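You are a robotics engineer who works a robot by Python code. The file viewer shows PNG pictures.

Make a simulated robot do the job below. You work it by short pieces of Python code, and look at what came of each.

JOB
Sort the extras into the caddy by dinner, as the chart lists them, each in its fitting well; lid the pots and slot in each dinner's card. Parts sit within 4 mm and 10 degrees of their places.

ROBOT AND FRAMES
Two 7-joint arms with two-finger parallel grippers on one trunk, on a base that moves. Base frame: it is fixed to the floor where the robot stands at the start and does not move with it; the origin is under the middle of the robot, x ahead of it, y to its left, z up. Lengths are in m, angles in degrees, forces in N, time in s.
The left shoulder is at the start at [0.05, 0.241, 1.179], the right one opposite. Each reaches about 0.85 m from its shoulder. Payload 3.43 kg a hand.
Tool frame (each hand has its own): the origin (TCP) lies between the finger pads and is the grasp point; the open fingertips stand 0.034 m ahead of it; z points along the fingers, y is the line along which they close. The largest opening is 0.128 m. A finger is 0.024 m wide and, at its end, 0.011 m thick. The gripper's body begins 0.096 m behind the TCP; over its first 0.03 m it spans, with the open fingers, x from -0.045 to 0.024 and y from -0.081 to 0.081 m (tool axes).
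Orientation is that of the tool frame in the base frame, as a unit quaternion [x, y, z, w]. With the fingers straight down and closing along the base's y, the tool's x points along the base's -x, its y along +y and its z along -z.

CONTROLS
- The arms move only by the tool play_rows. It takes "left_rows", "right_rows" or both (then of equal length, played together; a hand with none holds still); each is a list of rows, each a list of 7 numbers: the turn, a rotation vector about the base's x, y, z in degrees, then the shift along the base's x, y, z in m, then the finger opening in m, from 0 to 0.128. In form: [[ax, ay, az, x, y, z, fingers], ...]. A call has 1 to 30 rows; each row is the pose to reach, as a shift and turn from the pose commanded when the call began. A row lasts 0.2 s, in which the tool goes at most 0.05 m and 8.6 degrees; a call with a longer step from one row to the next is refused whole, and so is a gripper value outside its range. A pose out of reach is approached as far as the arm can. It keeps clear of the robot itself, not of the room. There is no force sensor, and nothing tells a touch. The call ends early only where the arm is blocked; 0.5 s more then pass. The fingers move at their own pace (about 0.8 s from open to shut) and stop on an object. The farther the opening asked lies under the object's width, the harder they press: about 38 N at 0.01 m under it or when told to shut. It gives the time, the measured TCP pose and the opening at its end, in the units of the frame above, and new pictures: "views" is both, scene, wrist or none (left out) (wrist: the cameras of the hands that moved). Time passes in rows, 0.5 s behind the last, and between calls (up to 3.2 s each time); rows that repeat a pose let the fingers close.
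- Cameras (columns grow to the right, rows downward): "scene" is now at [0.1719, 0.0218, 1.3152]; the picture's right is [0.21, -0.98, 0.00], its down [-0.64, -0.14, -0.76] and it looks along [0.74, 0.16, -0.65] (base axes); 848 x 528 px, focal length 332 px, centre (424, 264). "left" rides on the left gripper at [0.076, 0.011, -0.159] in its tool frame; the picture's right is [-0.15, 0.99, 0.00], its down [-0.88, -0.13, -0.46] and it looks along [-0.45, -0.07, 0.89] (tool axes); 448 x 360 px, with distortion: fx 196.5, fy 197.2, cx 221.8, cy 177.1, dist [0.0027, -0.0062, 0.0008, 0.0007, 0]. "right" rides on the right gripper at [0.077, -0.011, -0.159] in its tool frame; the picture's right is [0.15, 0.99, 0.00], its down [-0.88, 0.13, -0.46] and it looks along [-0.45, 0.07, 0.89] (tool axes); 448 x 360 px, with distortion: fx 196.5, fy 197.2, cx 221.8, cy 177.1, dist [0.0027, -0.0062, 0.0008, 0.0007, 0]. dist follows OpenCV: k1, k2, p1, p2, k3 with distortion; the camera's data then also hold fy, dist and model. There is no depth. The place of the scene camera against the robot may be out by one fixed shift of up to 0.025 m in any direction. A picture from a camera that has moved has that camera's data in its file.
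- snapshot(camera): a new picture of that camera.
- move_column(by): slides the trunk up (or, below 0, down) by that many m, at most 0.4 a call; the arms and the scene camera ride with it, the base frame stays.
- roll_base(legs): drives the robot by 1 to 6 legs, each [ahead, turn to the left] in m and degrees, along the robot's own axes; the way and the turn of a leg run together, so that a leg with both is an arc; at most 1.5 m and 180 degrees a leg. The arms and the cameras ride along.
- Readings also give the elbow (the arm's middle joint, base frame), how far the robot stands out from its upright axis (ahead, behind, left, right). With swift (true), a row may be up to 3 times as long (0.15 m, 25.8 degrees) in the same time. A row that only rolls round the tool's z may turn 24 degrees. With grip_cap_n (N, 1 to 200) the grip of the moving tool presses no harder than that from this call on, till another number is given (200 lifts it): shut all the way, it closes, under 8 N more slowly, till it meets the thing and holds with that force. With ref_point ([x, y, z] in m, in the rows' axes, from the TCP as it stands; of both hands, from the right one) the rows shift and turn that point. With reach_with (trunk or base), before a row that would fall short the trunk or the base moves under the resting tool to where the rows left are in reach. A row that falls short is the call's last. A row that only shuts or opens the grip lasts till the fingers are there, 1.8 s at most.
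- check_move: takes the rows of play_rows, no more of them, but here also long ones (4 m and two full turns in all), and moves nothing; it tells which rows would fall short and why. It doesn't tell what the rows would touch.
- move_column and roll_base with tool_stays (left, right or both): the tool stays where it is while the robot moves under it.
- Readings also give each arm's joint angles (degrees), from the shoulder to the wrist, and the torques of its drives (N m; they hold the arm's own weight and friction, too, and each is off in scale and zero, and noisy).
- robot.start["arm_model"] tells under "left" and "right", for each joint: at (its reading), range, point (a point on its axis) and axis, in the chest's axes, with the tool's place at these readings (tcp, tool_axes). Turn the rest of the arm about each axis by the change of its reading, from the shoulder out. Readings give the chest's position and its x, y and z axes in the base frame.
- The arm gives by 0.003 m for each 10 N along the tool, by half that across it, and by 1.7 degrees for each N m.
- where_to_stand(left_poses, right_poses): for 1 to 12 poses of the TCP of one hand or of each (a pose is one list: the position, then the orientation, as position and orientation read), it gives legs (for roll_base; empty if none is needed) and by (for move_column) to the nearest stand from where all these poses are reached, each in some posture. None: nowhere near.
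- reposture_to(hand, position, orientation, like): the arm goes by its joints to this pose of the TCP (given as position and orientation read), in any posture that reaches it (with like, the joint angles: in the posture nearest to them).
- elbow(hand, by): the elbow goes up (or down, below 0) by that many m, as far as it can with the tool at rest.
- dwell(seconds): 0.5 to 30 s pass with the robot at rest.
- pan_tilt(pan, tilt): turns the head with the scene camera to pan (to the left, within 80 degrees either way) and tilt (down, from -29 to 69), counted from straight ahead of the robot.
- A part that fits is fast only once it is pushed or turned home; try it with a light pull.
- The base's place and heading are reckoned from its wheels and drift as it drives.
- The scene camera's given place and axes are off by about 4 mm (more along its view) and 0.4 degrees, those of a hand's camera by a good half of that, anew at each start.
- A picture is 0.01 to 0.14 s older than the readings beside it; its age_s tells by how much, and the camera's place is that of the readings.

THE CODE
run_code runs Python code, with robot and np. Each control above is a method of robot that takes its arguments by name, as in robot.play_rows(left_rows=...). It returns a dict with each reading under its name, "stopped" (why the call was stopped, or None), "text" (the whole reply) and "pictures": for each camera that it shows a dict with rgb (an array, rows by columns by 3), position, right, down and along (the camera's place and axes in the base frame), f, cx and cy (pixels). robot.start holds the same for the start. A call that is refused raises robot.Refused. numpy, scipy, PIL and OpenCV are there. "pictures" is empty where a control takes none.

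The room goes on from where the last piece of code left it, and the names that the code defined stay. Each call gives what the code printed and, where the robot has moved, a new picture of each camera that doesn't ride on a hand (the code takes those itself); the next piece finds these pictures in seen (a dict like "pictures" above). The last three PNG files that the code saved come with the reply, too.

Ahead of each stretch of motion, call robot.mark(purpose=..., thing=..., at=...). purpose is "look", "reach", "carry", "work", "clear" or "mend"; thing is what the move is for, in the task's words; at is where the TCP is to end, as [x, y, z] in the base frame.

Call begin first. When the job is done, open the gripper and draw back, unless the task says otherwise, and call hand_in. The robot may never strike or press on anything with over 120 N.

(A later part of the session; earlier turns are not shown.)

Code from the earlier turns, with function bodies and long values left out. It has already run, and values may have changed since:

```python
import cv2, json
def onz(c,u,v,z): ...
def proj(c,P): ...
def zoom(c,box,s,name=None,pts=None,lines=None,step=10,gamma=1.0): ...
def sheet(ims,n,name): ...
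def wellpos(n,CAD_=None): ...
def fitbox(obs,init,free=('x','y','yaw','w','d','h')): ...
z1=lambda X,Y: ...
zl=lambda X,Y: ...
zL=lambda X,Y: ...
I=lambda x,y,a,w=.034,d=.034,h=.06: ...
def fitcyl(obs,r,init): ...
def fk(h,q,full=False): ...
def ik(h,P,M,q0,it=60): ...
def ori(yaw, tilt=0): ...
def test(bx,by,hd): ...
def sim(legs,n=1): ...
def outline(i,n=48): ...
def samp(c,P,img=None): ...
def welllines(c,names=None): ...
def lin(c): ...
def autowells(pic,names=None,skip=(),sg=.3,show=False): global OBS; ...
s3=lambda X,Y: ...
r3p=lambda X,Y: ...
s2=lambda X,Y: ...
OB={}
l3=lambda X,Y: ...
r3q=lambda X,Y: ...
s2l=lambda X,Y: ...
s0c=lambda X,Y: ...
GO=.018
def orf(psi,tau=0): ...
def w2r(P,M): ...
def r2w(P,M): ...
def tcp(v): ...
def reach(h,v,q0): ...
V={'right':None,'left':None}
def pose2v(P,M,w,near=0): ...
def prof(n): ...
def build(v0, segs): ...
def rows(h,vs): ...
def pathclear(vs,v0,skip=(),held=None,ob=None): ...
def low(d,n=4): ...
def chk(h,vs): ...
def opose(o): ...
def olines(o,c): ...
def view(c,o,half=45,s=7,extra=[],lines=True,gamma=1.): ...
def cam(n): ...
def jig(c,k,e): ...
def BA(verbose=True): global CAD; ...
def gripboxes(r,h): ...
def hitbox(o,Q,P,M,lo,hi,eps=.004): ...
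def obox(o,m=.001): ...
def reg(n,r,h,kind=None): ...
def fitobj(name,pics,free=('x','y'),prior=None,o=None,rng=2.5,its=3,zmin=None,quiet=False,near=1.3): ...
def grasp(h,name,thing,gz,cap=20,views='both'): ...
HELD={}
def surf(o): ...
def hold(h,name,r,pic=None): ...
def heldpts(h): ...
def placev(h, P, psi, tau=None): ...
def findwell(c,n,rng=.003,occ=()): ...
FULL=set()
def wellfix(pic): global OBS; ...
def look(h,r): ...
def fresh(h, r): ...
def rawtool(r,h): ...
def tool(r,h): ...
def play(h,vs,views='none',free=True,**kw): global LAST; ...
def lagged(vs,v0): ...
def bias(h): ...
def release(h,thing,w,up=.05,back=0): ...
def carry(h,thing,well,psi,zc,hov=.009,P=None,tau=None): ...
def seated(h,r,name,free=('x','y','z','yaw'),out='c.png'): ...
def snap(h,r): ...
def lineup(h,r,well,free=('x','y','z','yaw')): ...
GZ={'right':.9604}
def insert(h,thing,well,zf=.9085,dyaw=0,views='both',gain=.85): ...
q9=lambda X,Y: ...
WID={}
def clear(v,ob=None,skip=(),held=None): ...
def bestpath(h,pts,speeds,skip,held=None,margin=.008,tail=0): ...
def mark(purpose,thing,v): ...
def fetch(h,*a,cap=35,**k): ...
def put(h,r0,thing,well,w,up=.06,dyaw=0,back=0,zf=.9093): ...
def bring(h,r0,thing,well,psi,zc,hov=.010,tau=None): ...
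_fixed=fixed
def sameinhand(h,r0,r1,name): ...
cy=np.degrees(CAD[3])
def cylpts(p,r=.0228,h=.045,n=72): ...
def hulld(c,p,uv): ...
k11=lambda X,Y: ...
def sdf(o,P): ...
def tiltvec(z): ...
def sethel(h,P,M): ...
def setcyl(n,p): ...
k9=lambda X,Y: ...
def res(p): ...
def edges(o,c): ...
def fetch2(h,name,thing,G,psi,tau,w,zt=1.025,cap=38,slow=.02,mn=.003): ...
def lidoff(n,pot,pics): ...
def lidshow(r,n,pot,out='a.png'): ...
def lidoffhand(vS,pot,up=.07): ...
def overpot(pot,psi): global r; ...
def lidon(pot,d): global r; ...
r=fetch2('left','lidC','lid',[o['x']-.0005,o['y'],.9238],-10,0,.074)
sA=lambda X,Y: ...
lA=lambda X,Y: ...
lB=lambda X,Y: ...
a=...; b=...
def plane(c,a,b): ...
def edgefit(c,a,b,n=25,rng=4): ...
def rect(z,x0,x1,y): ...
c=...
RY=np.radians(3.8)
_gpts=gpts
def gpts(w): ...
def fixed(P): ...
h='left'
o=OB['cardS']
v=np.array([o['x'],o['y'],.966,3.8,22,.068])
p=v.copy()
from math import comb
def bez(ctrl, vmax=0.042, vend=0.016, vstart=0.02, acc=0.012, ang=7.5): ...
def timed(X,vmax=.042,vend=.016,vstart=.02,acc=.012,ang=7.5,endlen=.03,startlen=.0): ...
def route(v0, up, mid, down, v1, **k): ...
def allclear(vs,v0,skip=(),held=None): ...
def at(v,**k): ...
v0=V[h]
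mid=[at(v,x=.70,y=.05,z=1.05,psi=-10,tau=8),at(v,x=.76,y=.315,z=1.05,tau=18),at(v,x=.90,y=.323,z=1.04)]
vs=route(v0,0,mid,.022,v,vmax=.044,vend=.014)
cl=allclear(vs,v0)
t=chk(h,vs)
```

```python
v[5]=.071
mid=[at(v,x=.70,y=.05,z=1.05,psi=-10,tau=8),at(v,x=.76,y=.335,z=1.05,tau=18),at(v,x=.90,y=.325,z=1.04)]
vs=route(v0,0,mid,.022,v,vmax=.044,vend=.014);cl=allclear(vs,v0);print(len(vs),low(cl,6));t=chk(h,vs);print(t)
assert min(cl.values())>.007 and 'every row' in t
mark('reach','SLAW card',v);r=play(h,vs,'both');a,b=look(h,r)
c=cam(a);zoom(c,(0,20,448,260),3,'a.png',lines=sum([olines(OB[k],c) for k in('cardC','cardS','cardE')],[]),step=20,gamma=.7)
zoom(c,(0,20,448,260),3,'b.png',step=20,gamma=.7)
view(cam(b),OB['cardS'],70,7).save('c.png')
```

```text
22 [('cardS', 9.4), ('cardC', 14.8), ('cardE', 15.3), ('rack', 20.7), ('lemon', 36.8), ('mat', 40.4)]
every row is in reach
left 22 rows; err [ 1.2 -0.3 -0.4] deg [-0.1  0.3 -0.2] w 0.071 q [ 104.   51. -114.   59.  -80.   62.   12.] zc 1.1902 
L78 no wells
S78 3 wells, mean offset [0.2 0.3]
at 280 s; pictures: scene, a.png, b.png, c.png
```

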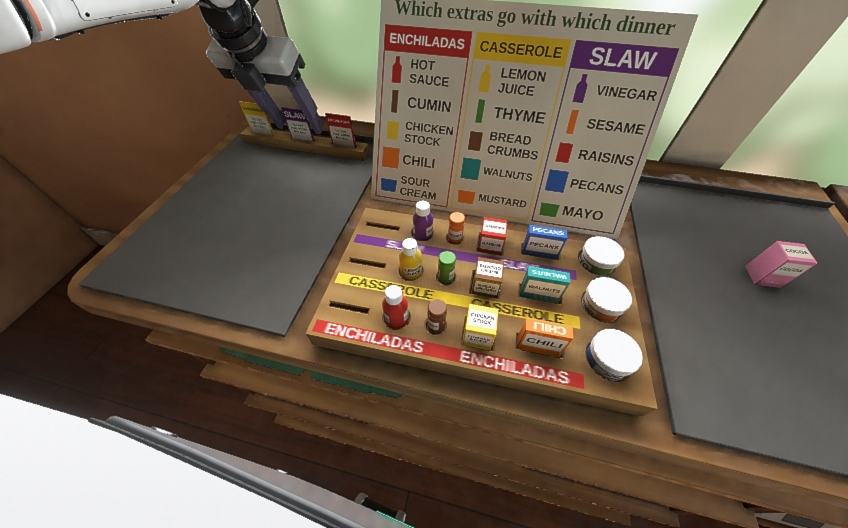

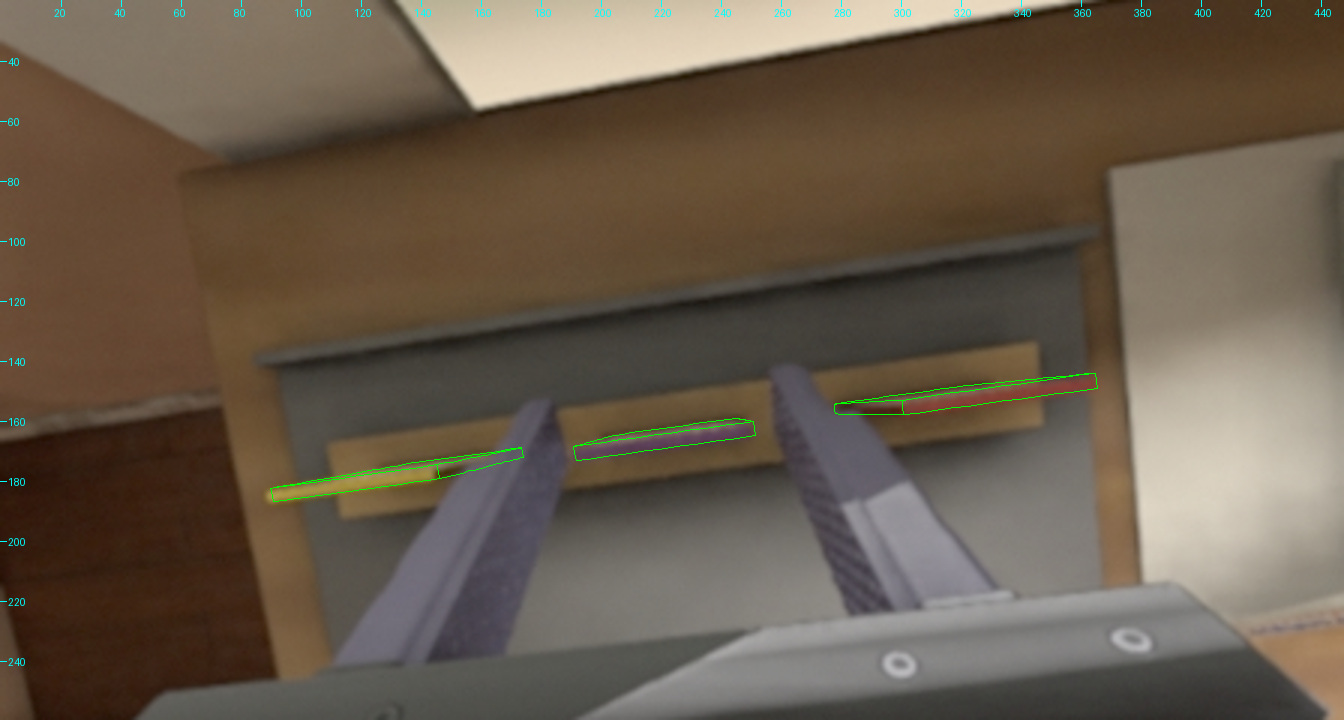

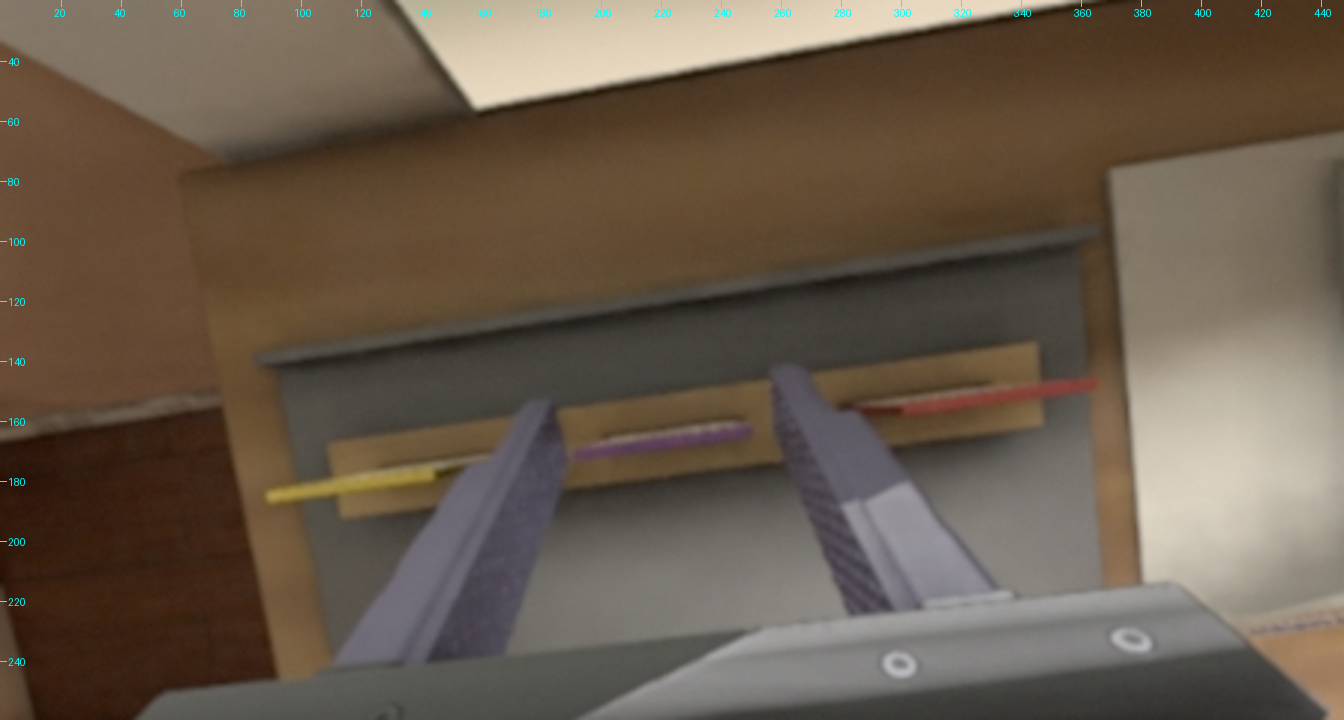

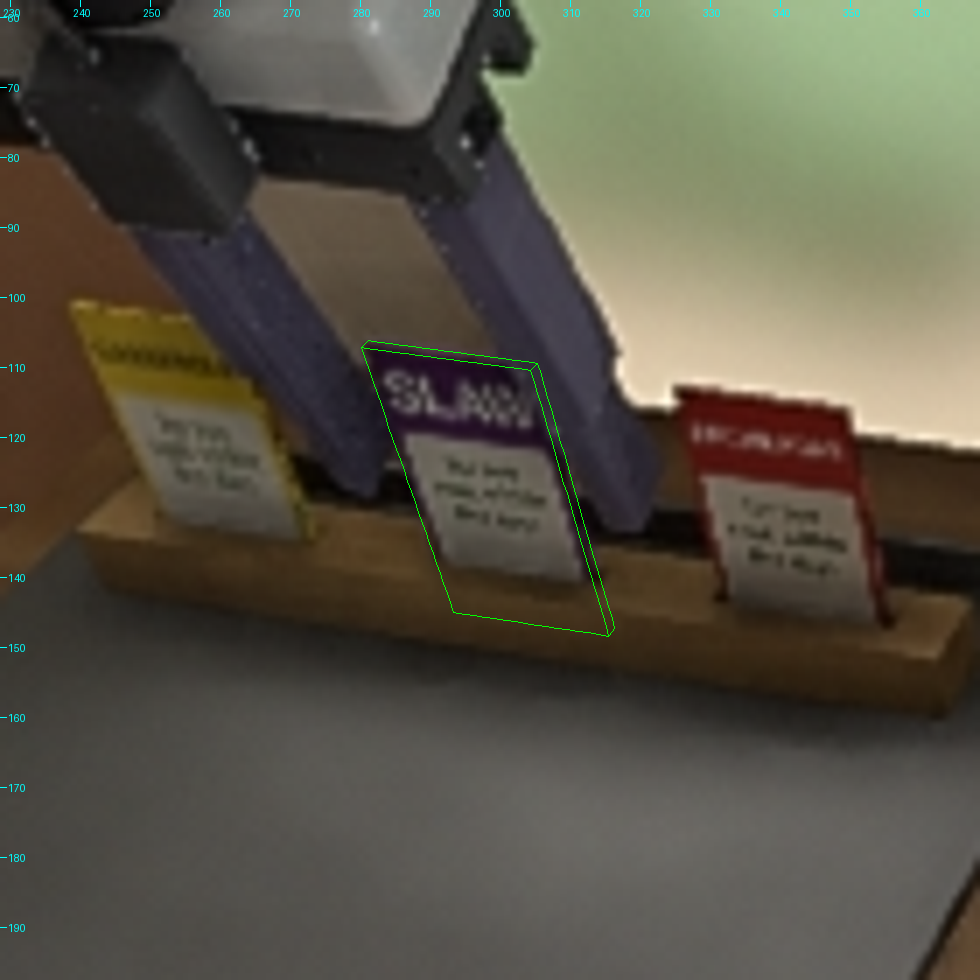

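```python
c=cam(a)
def ends(c,uvs,z=.988):
    P=np.array([onz(c,*uv,z) for uv in uvs]);m=P.mean(0);d=P[0]-P[1];return np.round(m,4),round(np.linalg.norm(d),4),round(np.degrees(np.arctan2(-d[0],d[1])),1)
for k,uvs in(('cardS',[(190.7,171),(249.8,162.8)]),('cardC',[(88.3,185),(144.3,177.2)]),('cardE',[(299.8,155.8),(364.5,147)])):print(k,ends(c,uvs),OB[k]['x'],OB[k]['y'])
P,M=r2w(*tool(r,h));print('G',np.round(P+GO*M[:,2],4))
sheet([zoom(c,(u-40,vv-15,u+40,vv+15),16,step=5,gamma=.7) for u,vv in((125,180),(220,166),(328,152))],1,'a.png')
for n in('cardC','cardS','cardE'):OB[n]['d']=.003
```

```text
cardS (array([0.9309, 0.3254, 0.988 ]), np.float64(0.0496), np.float64(3.8)) 0.9311 0.3247
cardC (array([0.9251, 0.4157, 0.988 ]), np.float64(0.0507), np.float64(3.7)) 0.9254 0.4141
cardE (array([0.9368, 0.2354, 0.988 ]), np.float64(0.0502), np.float64(3.7)) 0.9372 0.235
G [0.9314 0.3246 0.9658]
at 280 s; pictures: a.png
```

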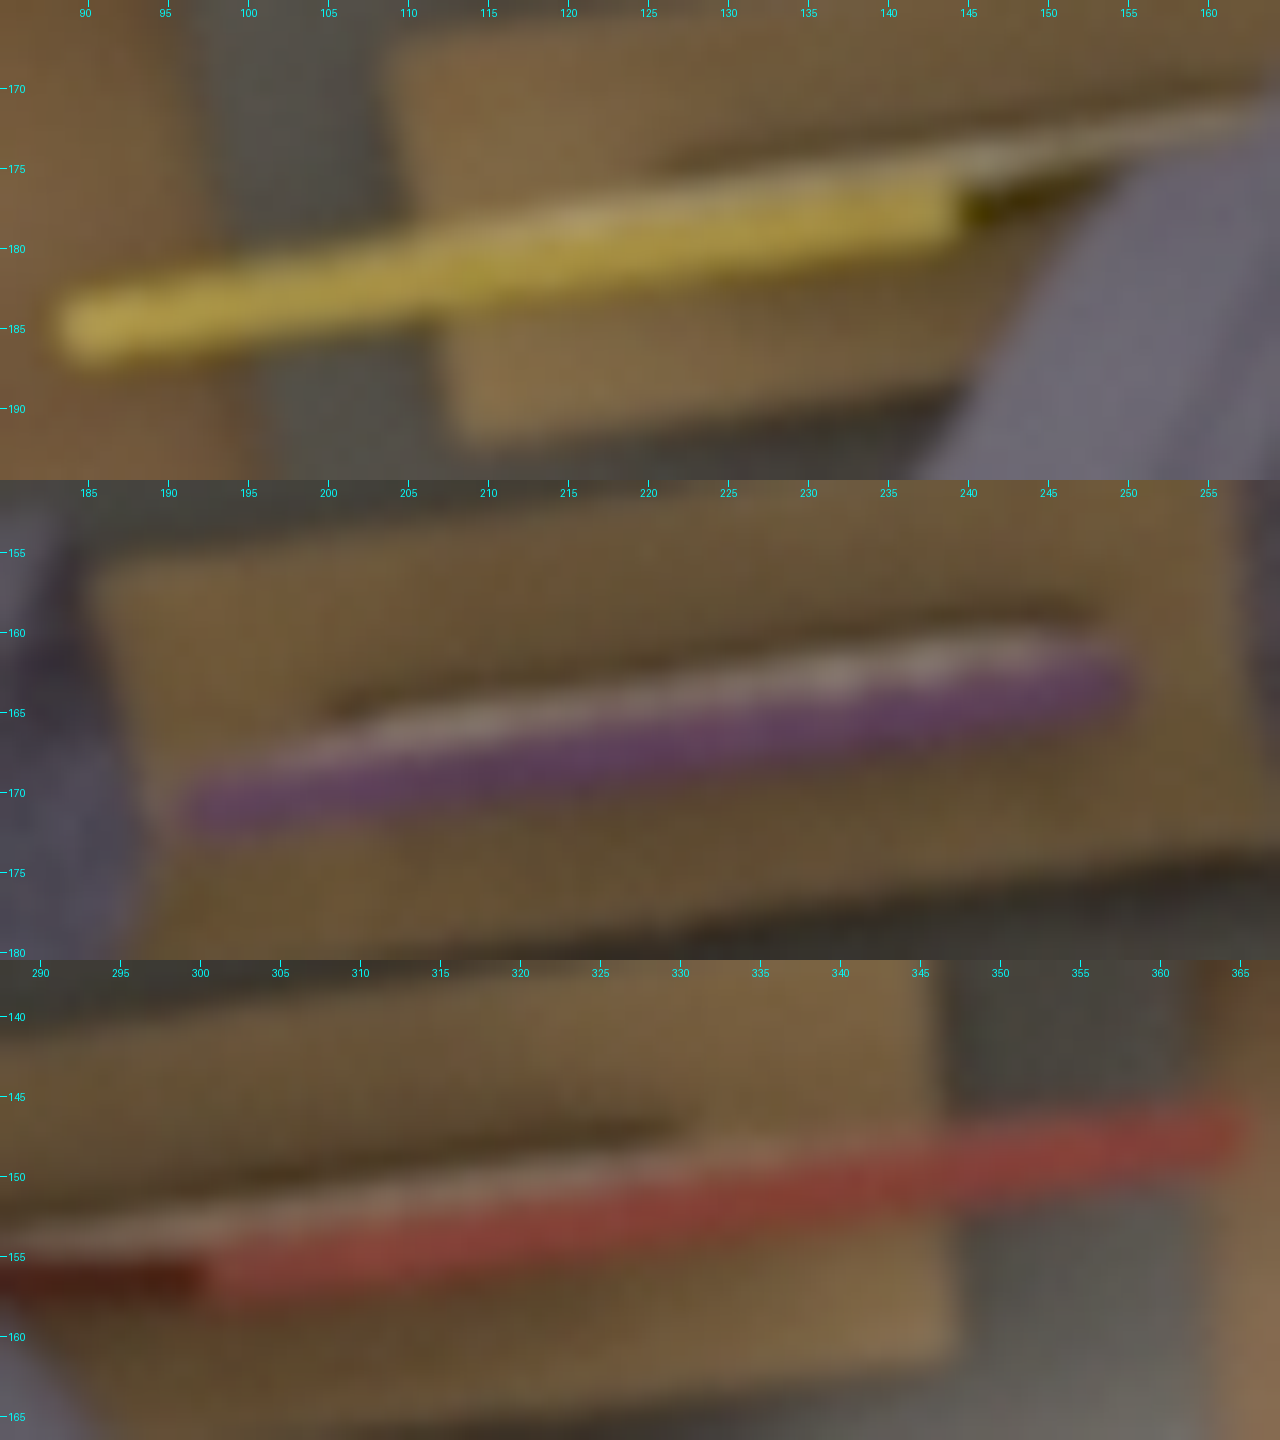

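```python
OB['cardS'].update(x=.9309,y=.3254);OB['cardC'].update(x=.9251,y=.4154);OB['cardE'].update(x=.9368,y=.2354)
for n in('cardC','cardS','cardE'):OB[n]['d']=.0032
cl_=at(V[h],w=0);cl_[1]+=.0006
mark('reach','SLAW card',cl_);r0=play(h,[cl_],'both',grip_cap_n=30);a,b=look(h,r0)
GZ[h]=V[h][2];WID['w']=.051
P,M=r2w(*tool(r0,h));print('G',np.round(P+GO*M[:,2],4))
sheet([view(cam(a),OB['cardS'],50,7,gamma=.7),view(cam(a),OB['cardS'],50,7,gamma=.7,lines=False),view(cam(b),OB['cardS'],35,10,gamma=.7),view(cam(b),OB['cardS'],35,10,gamma=.7,lines=False)],2,'a.png')
```

```text
left 1 rows; err [-0.3 -1.2 -1.3] deg [ 0.1 -0.2 -0.1] w 0.0489 q [ 104.   52. -114.   60.  -81.   61.   12.] zc 1.1902 
L79 no wells
S79 3 wells, mean offset [0.2 0.3]
G [0.9311 0.325  0.9656]
at 281 s; pictures: scene, a.png
```

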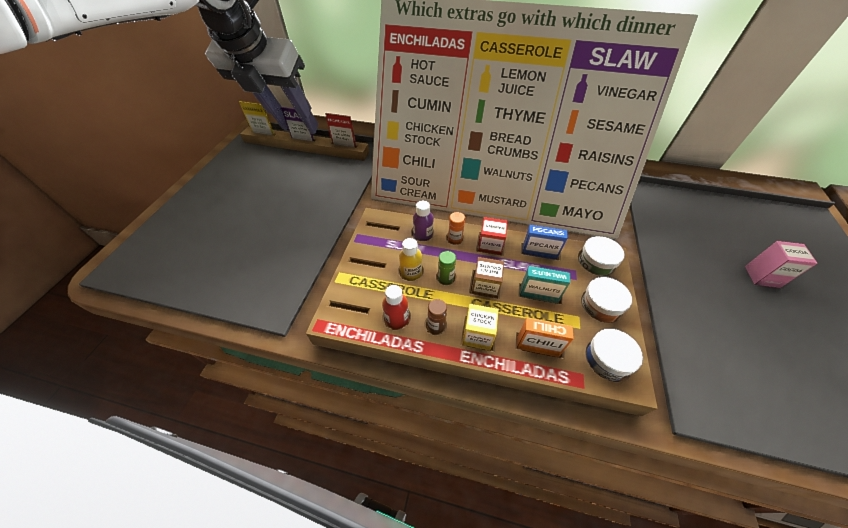

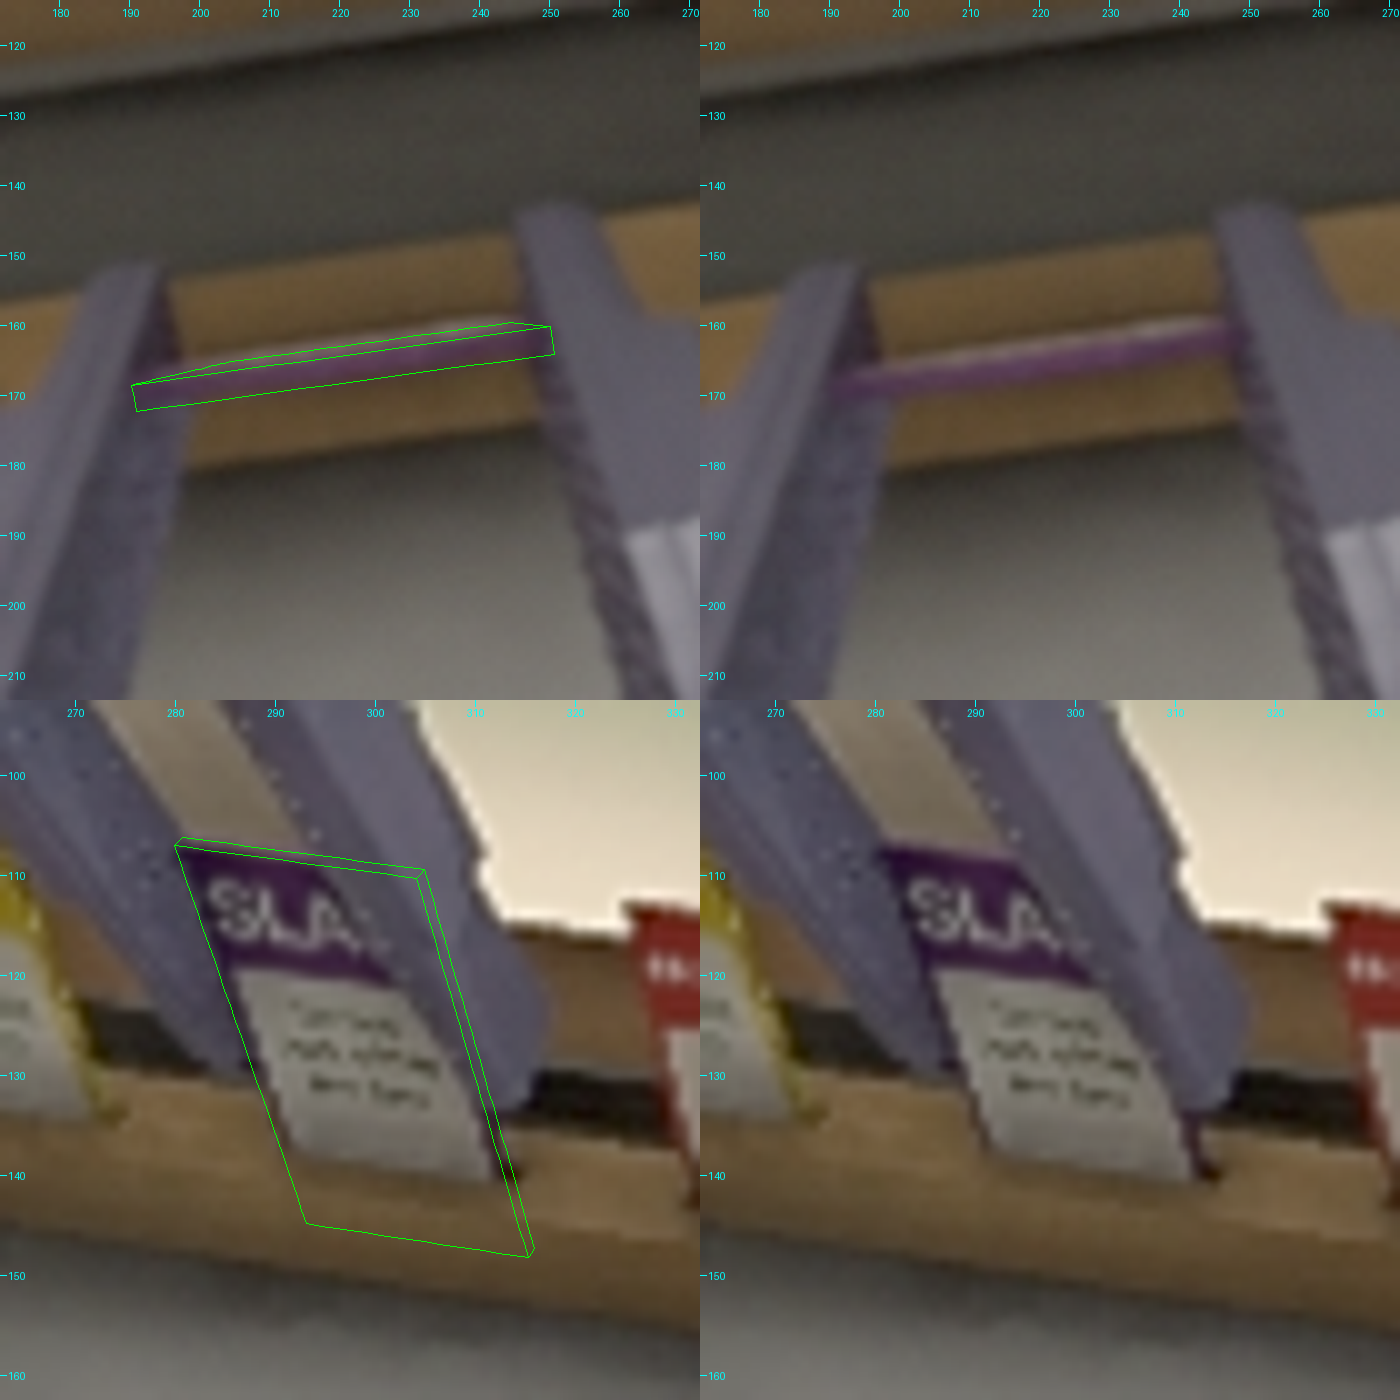

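```python
OB['cardS'].update(x=.9313,y=.3250);hold(h,'cardS',r0)
_surf=surf
def surf(o):
    if o['kind']=='card':return np.array([[a,b,c] for a in(-.5,.5) for b in np.linspace(-.5,.5,9) for c in np.linspace(0,1,9)])*[o['d'],o['w'],o['h']]
    return _surf(o)
def cardcarry(thing,well,mids,hov=.010,go=True):
    n=HELD[h][0];w=wellpos(well);v0=V[h].copy();vh=placev(h,np.array([w[0],w[1],w[2]+hov])-bias(h),cy)
    zc=v0[2]+.062
    mid=[at(v0,z=zc)]+[at(vh,x=x,y=y,z=zc-.005) for x,y in mids]+[at(vh,z=vh[2]+.016)]
    vs=route(v0,.026,mid,.002,vh,vmax=.04,vstart=.012,vend=.014,acc=.009)
    L_=lagged(vs,v0);inr=L_[L_[:,2]-v0[2]<.023];print('side shift in rack mm',np.round(np.abs(inr[:,:2]-v0[:2]).max(0)*1000,2))
    cl=allclear(vs,v0,[n,'rack'],heldpts(h));print(len(vs),low(cl,6));t=chk(h,vs);print(t)
    if not go:print(np.round(vs,3));return
    assert 'every row' in t and min(x for k,x in cl.items() if k!='mat')>.007
    mark('carry',thing,placev(h,[w[0],w[1],.9095],cy));r=play(h,vs,'both');sethel(h,*r2w(*tool(r,h)));return r
def cardlook(r,well):
    n=HELD[h][0];a,b=look(h,r);o=OB[n];w=wellpos(well)
    print('foot - well mm',np.round((np.array([o['x'],o['y'],o['z']])-w)*1000,1),'yaw',round(np.degrees(o['yaw'])-cy,1),'tilt',np.round(np.degrees([o['rx'],o['ry']]),1))
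    sheet([view(cam(p),o,45,8,extra=welllines(cam(p),[well]) if l else [],lines=l,gamma=.8) for p in(a,b) for l in(True,False)],2,'a.png');return a,b
r=cardcarry('SLAW card','S0',[(.80,.32),(.75,.18)])
assert abs(r['left_width']-r0['left_width'])<.003
a,b=cardlook(r,'S0')
```

```text
side shift in rack mm [0. 0.]
16 [('mat', 3.9), ('caddy', 10.0), ('vinegar', 12.2), ('cardC', 24.9), ('cardE', 25.0), ('lemon', 53.4)]
every row is in reach
left 16 rows; err [ 1.3  0.1 -1.7] deg [-0.   0.1 -0.1] w 0.0489 q [ 120.   50. -115.  122.  -96.   74.   78.] zc 1.1875 
L80 no wells
S80 2 wells, mean offset [0.1 1. ]
foot - well mm [0.3 0.  9.5] yaw 0.0 tilt [-0.1  0.3]
at 284 s; pictures: scene, a.png
```

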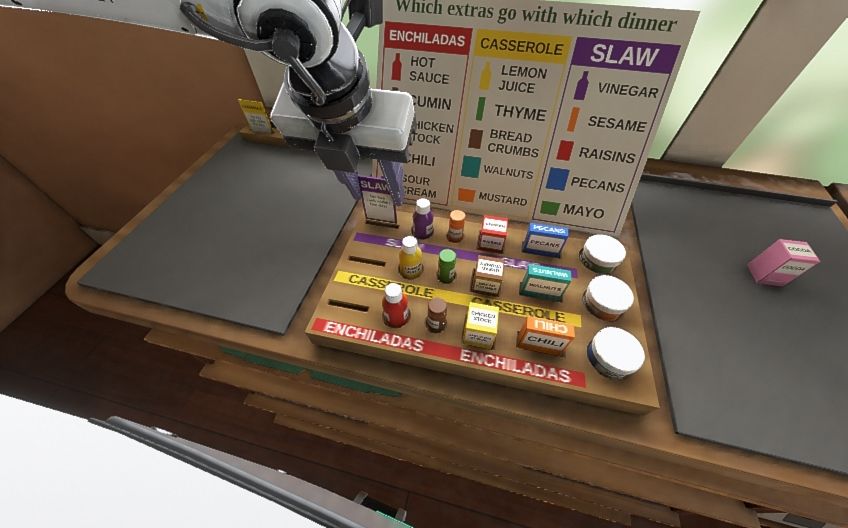

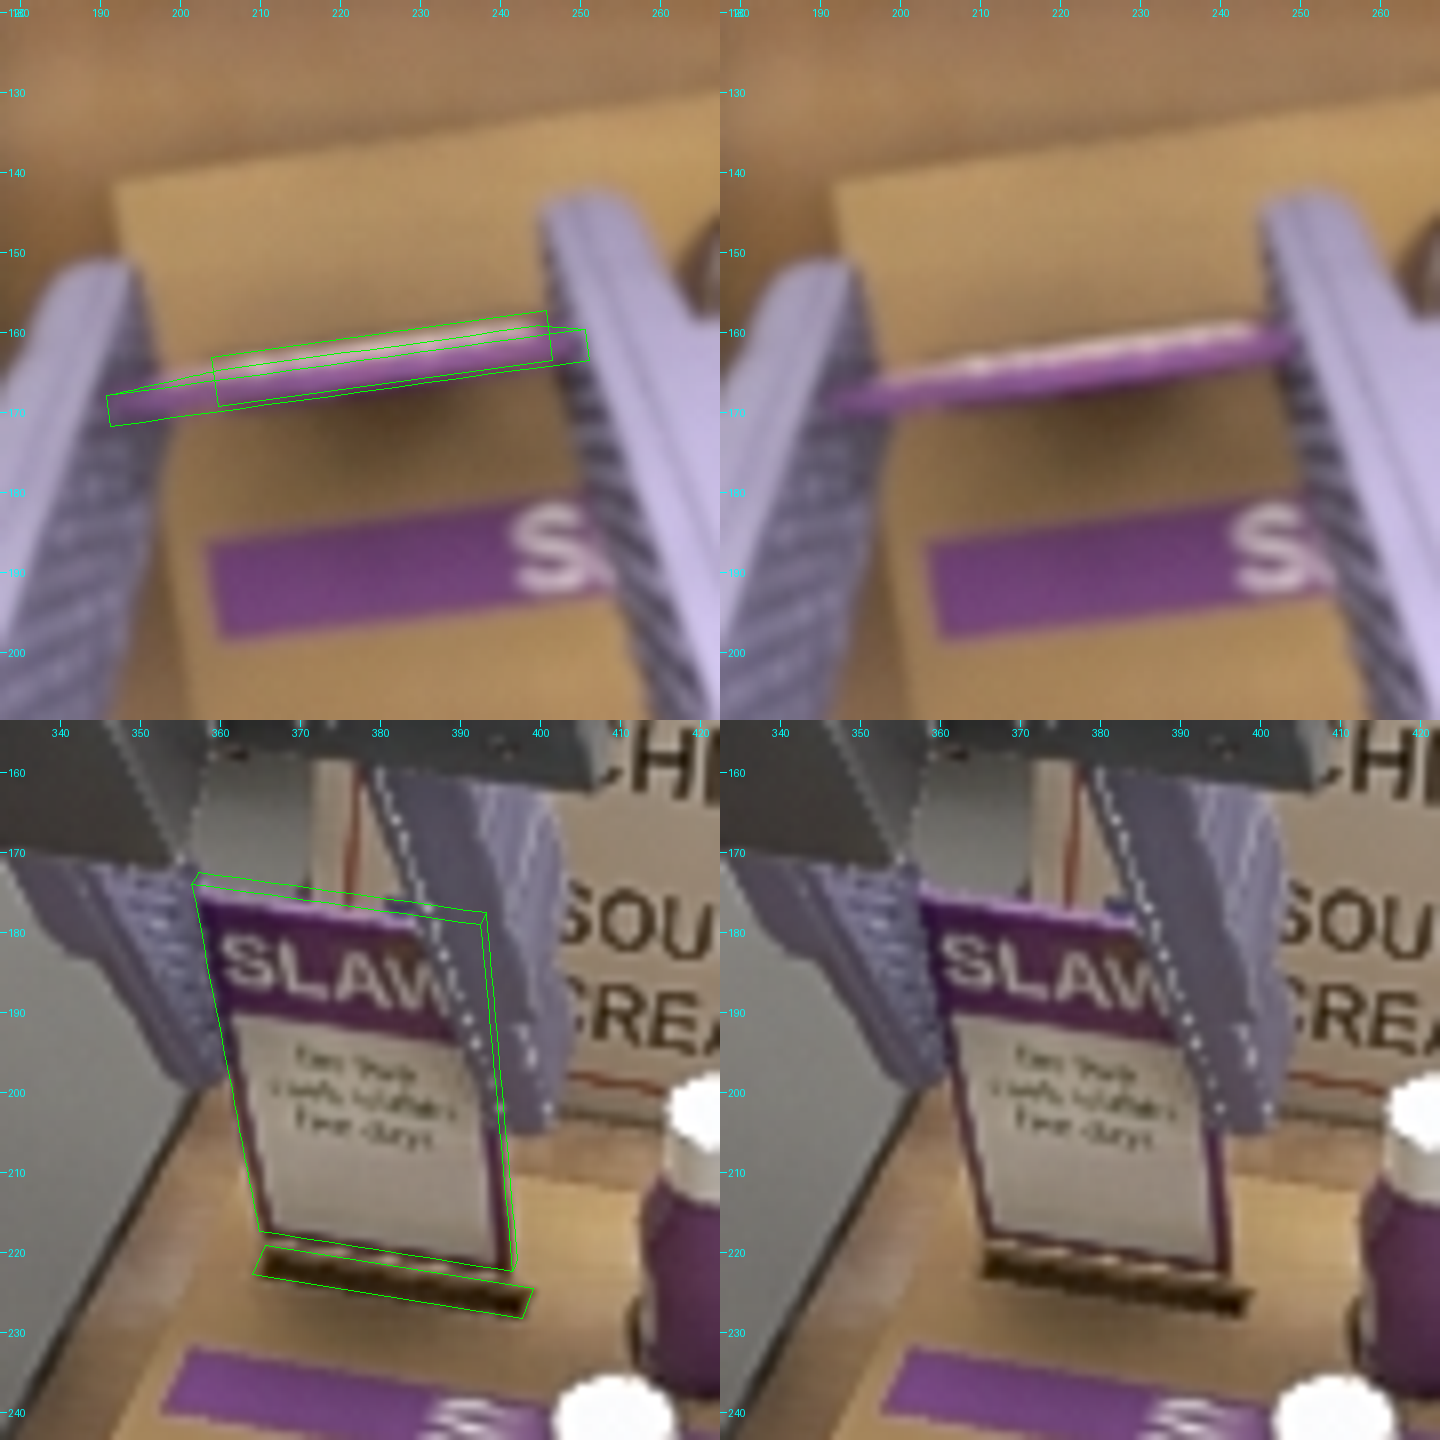

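```python
def cardinsert(thing,well,dxy=(0,0),zf=.9098):
    n=HELD[h][0];o=OB[n];w=wellpos(well)
    a=V[h].copy();a[:2]+=dxy;a[2]-=.002;b=a.copy();b[2]=GZ[h]+zf-.9075
    vs=np.vstack([a,build(a,[(b,.009,0)])]);mark('carry',thing,b);r=play(h,vs,'both');sethel(h,*r2w(*tool(r,h)));FULL.add(well);return r
r=cardinsert('SLAW card','S0');a,b=cardlook(r,'S0')
```

```text
left 7 rows; err [0.1 0.  2.3] deg [-0.1 -0.  -0.2] w 0.0489 q [ 116.   50. -117.  123. -102.   72.   81.] zc 1.1876 
L81 no wells
S81 2 wells, mean offset [0.1 0.5]
foot - well mm [  0.1  -0.  -21.8] yaw -0.1 tilt [-0.1  0.2]
at 286 s; pictures: scene, a.png
```

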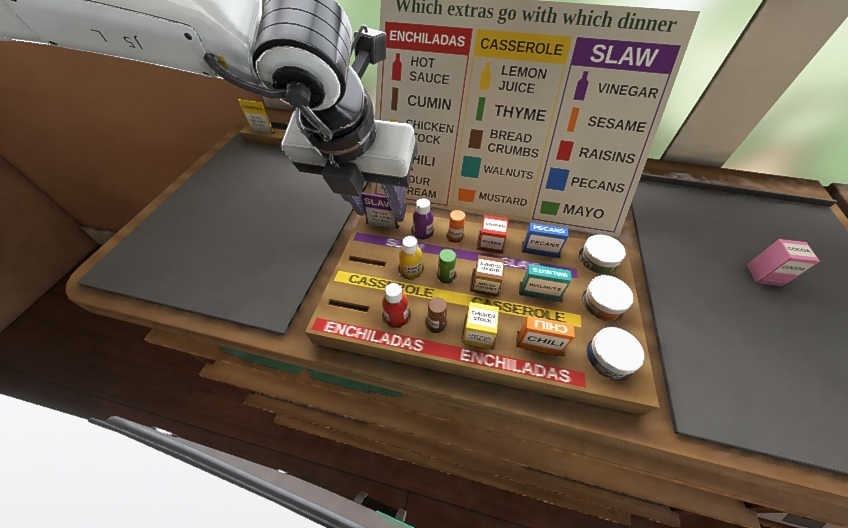

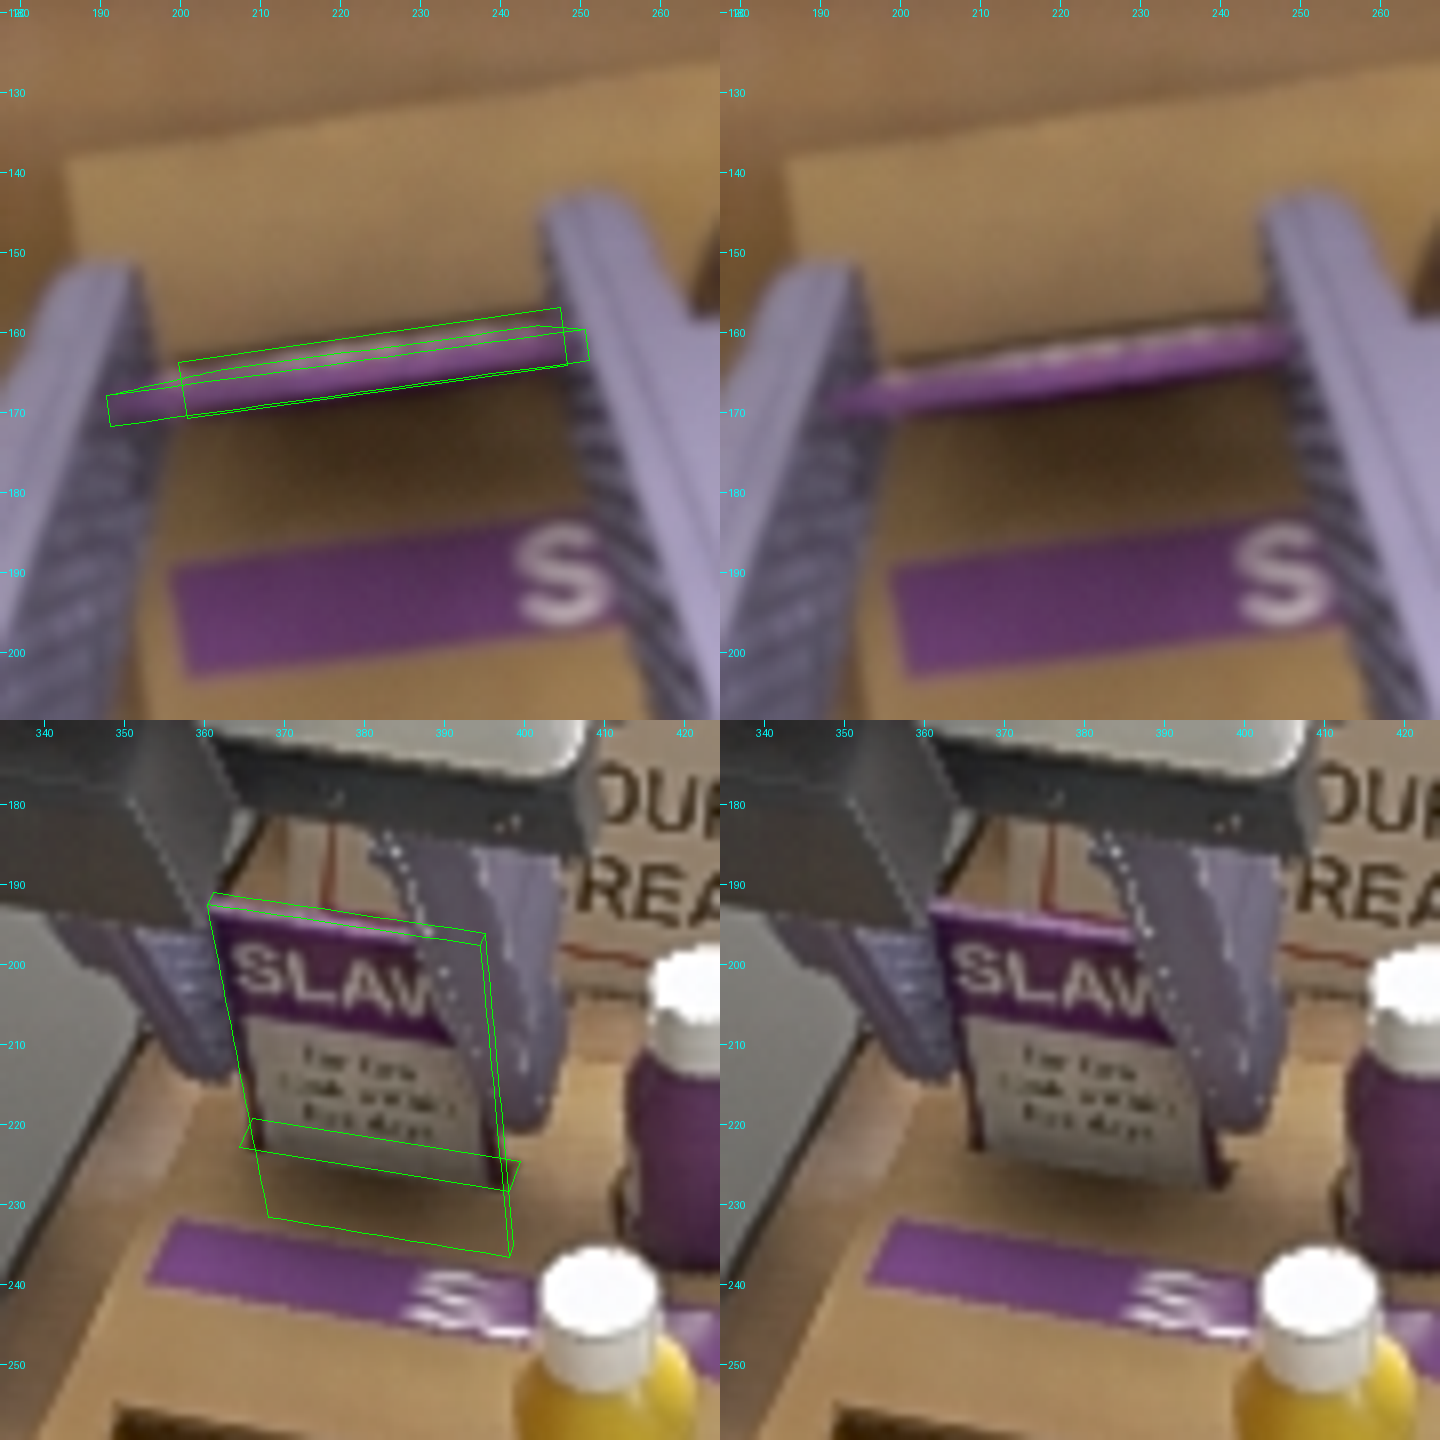

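```python
def cardrelease(thing,well,up=.05,w=.060):
    n=HELD[h][0];wp=wellpos(well);OB[n].update(x=wp[0],y=wp[1],z=.9115,rx=0.,ry=0.,yaw=np.radians(cy))
    r=release(h,thing,w,up);a,b=look(h,r);o=OB[n]
    sheet([view(cam(p),o,45,7,extra=welllines(cam(p),[well]) if l else [],lines=l,gamma=.8) for p in(a,b) for l in(True,False)],2,'a.png');return r
r=cardrelease('SLAW card','S0')
```

```text
clear [('cardS', 4.7), ('vinegar', 7.7), ('caddy', 18.0), ('lemon', 39.2)]
left 5 rows; err [-0.1 -0.3 -1.3] deg [-0.  -0.1 -0.1] w 0.0598 q [ 122.   51. -114.  121.  -94.   76.   77.] zc 1.1873 
L82 1 wells, mean offset [0.4 0.2]
S82 2 wells, mean offset [0.2 0.5]
at 288 s; pictures: scene, a.png
```

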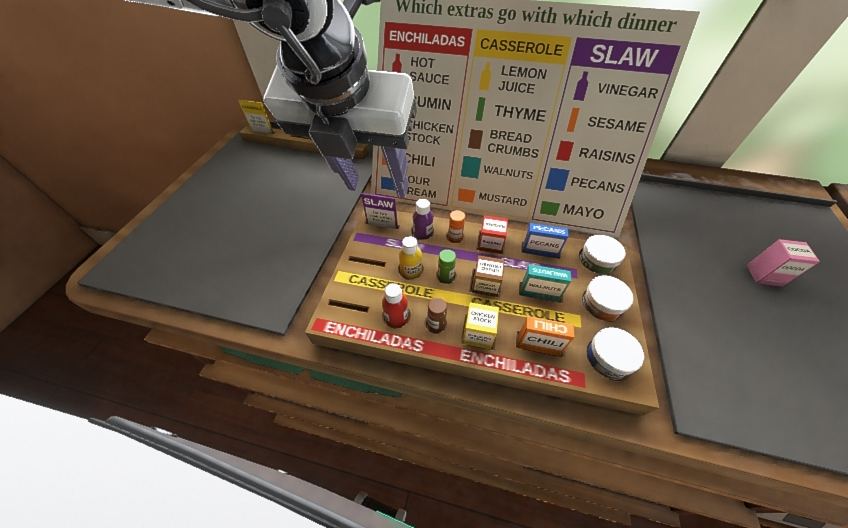

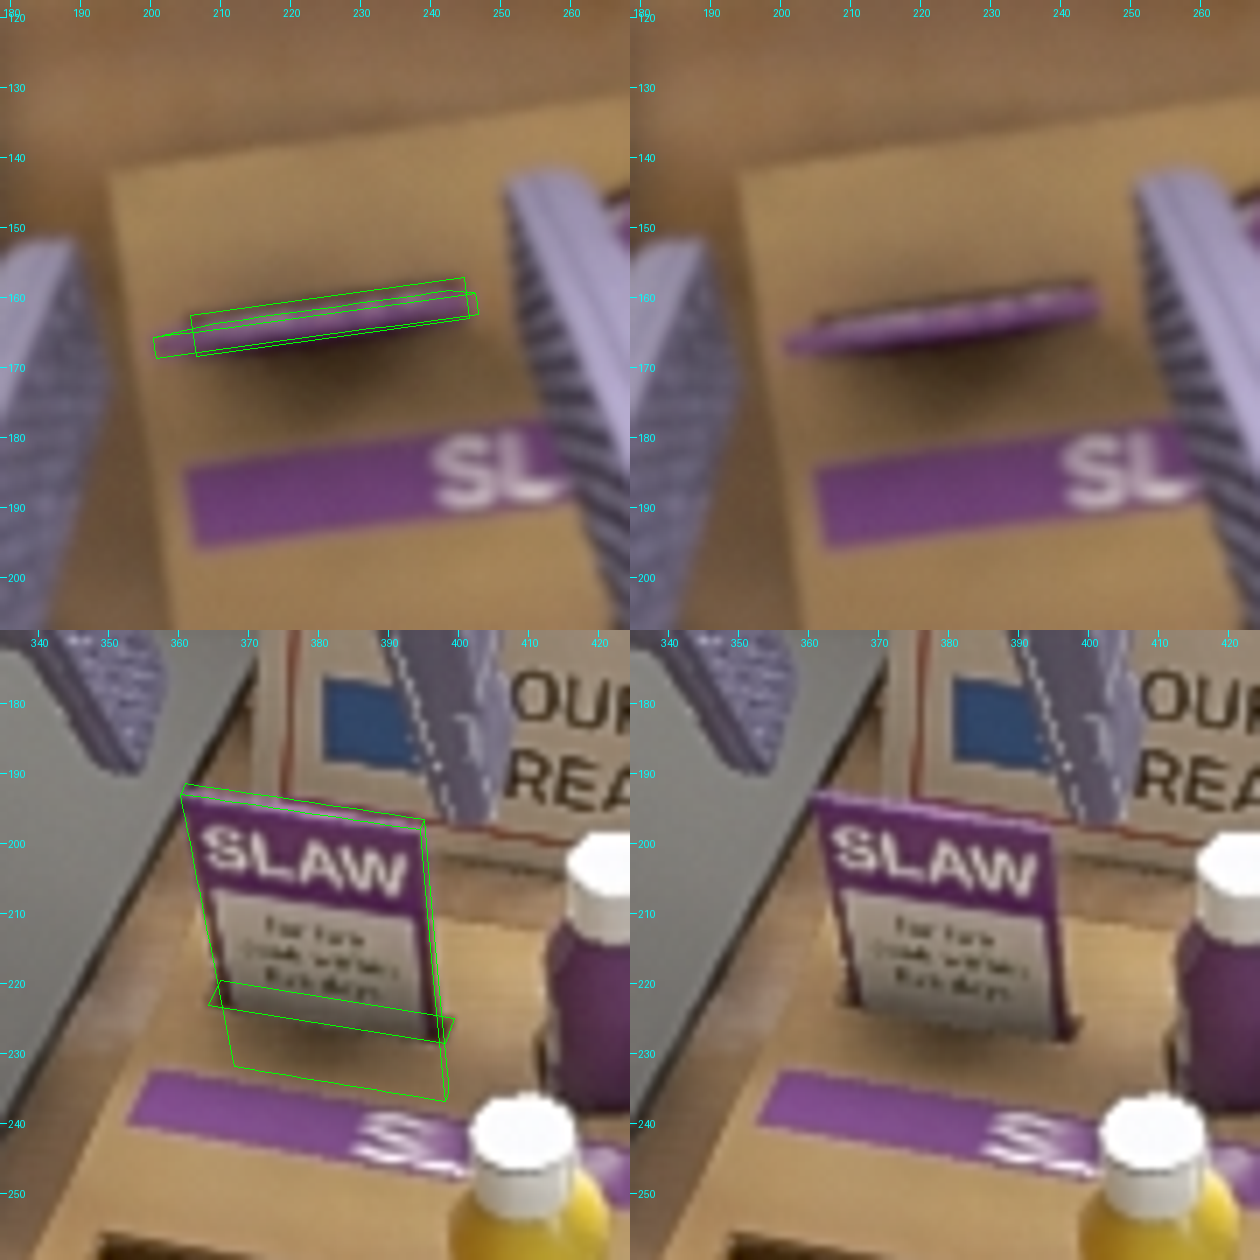

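```python
def zedge(p,o,zs):
    # colour along the card's front face, against height
    c=cam(p);P,M=opose(o);ys=np.linspace(-.020,.004,13)+.002
    W=np.array([[P+M@[-o['d']/2,y,0] for y in ys] for z in zs]);W[...,2]=zs[:,None]
    uv=proj(c,W.reshape(-1,3)).reshape(len(zs),len(ys),2).astype(np.float32)
    return cv2.remap(c['rgb'].astype(np.float32),uv[...,0],uv[...,1],cv2.INTER_CUBIC).mean(1)
for p,zs in(('S80',np.arange(.936,1.03,.00025)),('S82',np.arange(.936,1.0,.00025))):
    g=zedge(p,OB['cardS'],zs);G=np.linalg.norm(np.diff(cv2.GaussianBlur(g[None],(0,0),sigmaX=2,sigmaY=.01)[0],axis=0),axis=1)
    print(p,[(round(zs[i]+.000125,4),round(float(G[i]),1),g[min(i+6,len(g)-1)].astype(int).tolist()) for i in range(1,len(G)-1) if G[i]>G[i-1] and G[i]>=G[i+1] and G[i]>4])
def cardfetch(n,thing,tau,mids,w=.068,go=True):
    o=OB[n];v0=V[h].copy();v=np.array([o['x'],o['y'],.966,3.8,tau,w]);v[:3]-=bias(h)
    mid=[at(v,x=x,y=y,z=z) for x,y,z in mids]
    vs=route(v0,0,mid,.018,v,vmax=.044,vend=.014);cl=allclear(vs,v0);print(len(vs),low(cl,6))
    vs=np.vstack([vs,v,at(v,w=0)]);t=chk(h,vs);print(t)
    if not go:print(np.round(vs,3));return
    assert min(x for k,x in cl.items() if k!='cardS')>.0065 and 'every row' in t
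    mark('reach',thing,v);r=play(h,vs,'both',grip_cap_n=30);a,b=look(h,r);GZ[h]=V[h][2];WID['w']=.051
    P,M=r2w(*tool(r,h));print('G',np.round(P+GO*M[:,2],4),o['x'],o['y'])
    sheet([view(cam(a),o,50,7,gamma=.7),view(cam(a),o,50,7,gamma=.7,lines=False),view(cam(b),o,35,10,gamma=.7),view(cam(b),o,35,10,gamma=.7,lines=False)],2,'a.png');return r
cardfetch('cardC','CASSEROLE card',21,[(.75,.17,1.05),(.80,.425,1.04),(.895,.416,1.03)],go=False)
```

```text
S80 [(np.float64(0.9386), 8.3, [108, 87, 70]), (np.float64(0.9416), 10.4, [53, 34, 26]), (np.float64(0.9449), 10.8, [111, 98, 89]), (np.float64(0.9751), 5.0, [142, 130, 115]), (np.float64(0.9786), 7.2, [101, 92, 75]), (np.float64(0.9824), 5.3, [132, 120, 103]), (np.float64(0.9864), 5.4, [104, 92, 75]), (np.float64(0.9899), 4.1, [125, 113, 97]), (np.float64(0.9964), 11.7, [59, 35, 44]), (np.float64(1.0031), 6.8, [92, 73, 79]), (np.float64(1.0201), 14.3, [129, 102, 134]), (np.float64(1.0229), 8.2, [95, 78, 88])]
S82 [(np.float64(0.9449), 4.9, [107, 97, 84]), (np.float64(0.9489), 5.0, [84, 74, 59]), (np.float64(0.9521), 6.2, [123, 111, 95]), (np.float64(0.9561), 4.3, [108, 94, 80]), (np.float64(0.9599), 4.2, [136, 121, 107]), (np.float64(0.9664), 13.7, [65, 34, 57]), (np.float64(0.9729), 10.0, [126, 102, 113]), (np.float64(0.9836), 6.8, [74, 39, 65]), (np.float64(0.9904), 14.1, [146, 104, 143]), (np.float64(0.9931), 13.1, [93, 58, 66]), (np.float64(0.9954), 6.2, [120, 95, 82])]
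15 [('cardC', 6.5), ('cardS', 9.1), ('vinegar', 14.3), ('rack', 20.8), ('mat', 40.5), ('lemon', 59.1)]
every row is in reach
[[ 0.747  0.083  1.021  5.211 21.912  0.061]
 [ 0.749  0.104  1.026  4.973 21.758  0.062]
 [ 0.753  0.135  1.031  4.698 21.58   0.063]
 [ 0.76   0.176  1.035  4.438 21.412  0.065]
 [ 0.77   0.217  1.037  4.241 21.285  0.066]
 [ 0.782  0.258  1.038  4.092 21.189  0.066]
 [ 0.797  0.298  1.037  3.979 21.116  0.067]
 [ 0.816  0.336  1.035  3.897 21.063  0.067]
 [ 0.839  0.372  1.03   3.841 21.026  0.068]
 [ 0.866  0.398  1.023  3.812 21.007  0.068]
 [ 0.893  0.412  1.011  3.802 21.001  0.068]
 [ 0.914  0.416  0.997  3.8   21.     0.068]
 [ 0.925  0.416  0.983  3.8   21.     0.068]
 [ 0.925  0.416  0.971  3.8   21.     0.068]
 [ 0.925  0.416  0.966  3.8   21.     0.068]
 [ 0.925  0.416  0.966  3.8   21.     0.068]
 [ 0.925  0.416  0.966  3.8   21.     0.   ]]
at 288 s; pictures: scene
```

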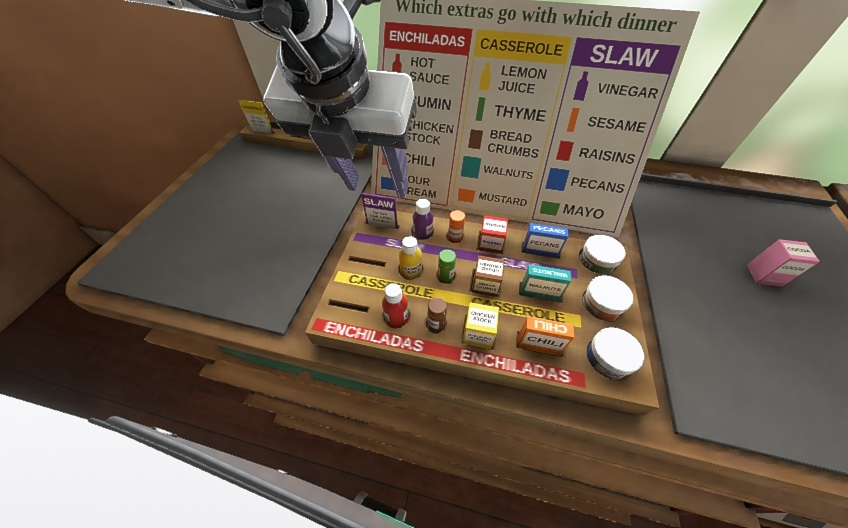

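```python
r0=cardfetch('cardC','CASSEROLE card',21,[(.75,.17,1.05),(.80,.435,1.04),(.895,.417,1.03)],w=.072)
```

```text
15 [('cardS', 9.1), ('cardC', 9.3), ('vinegar', 14.3), ('rack', 20.8), ('mat', 40.5), ('lemon', 59.1)]
every row is in reach
left 17 rows; err [-0.7 -0.3 -1.2] deg [-0.1 -0.2 -0.2] w 0.0486 q [ 100.   51. -111.   40.  -73.   66.   -8.] zc 1.1871 
L83 no wells
S83 2 wells, mean offset [0.2 0.4]
G [0.9249 0.4153 0.9657] 0.9251 0.4154
at 292 s; pictures: scene, a.png
```

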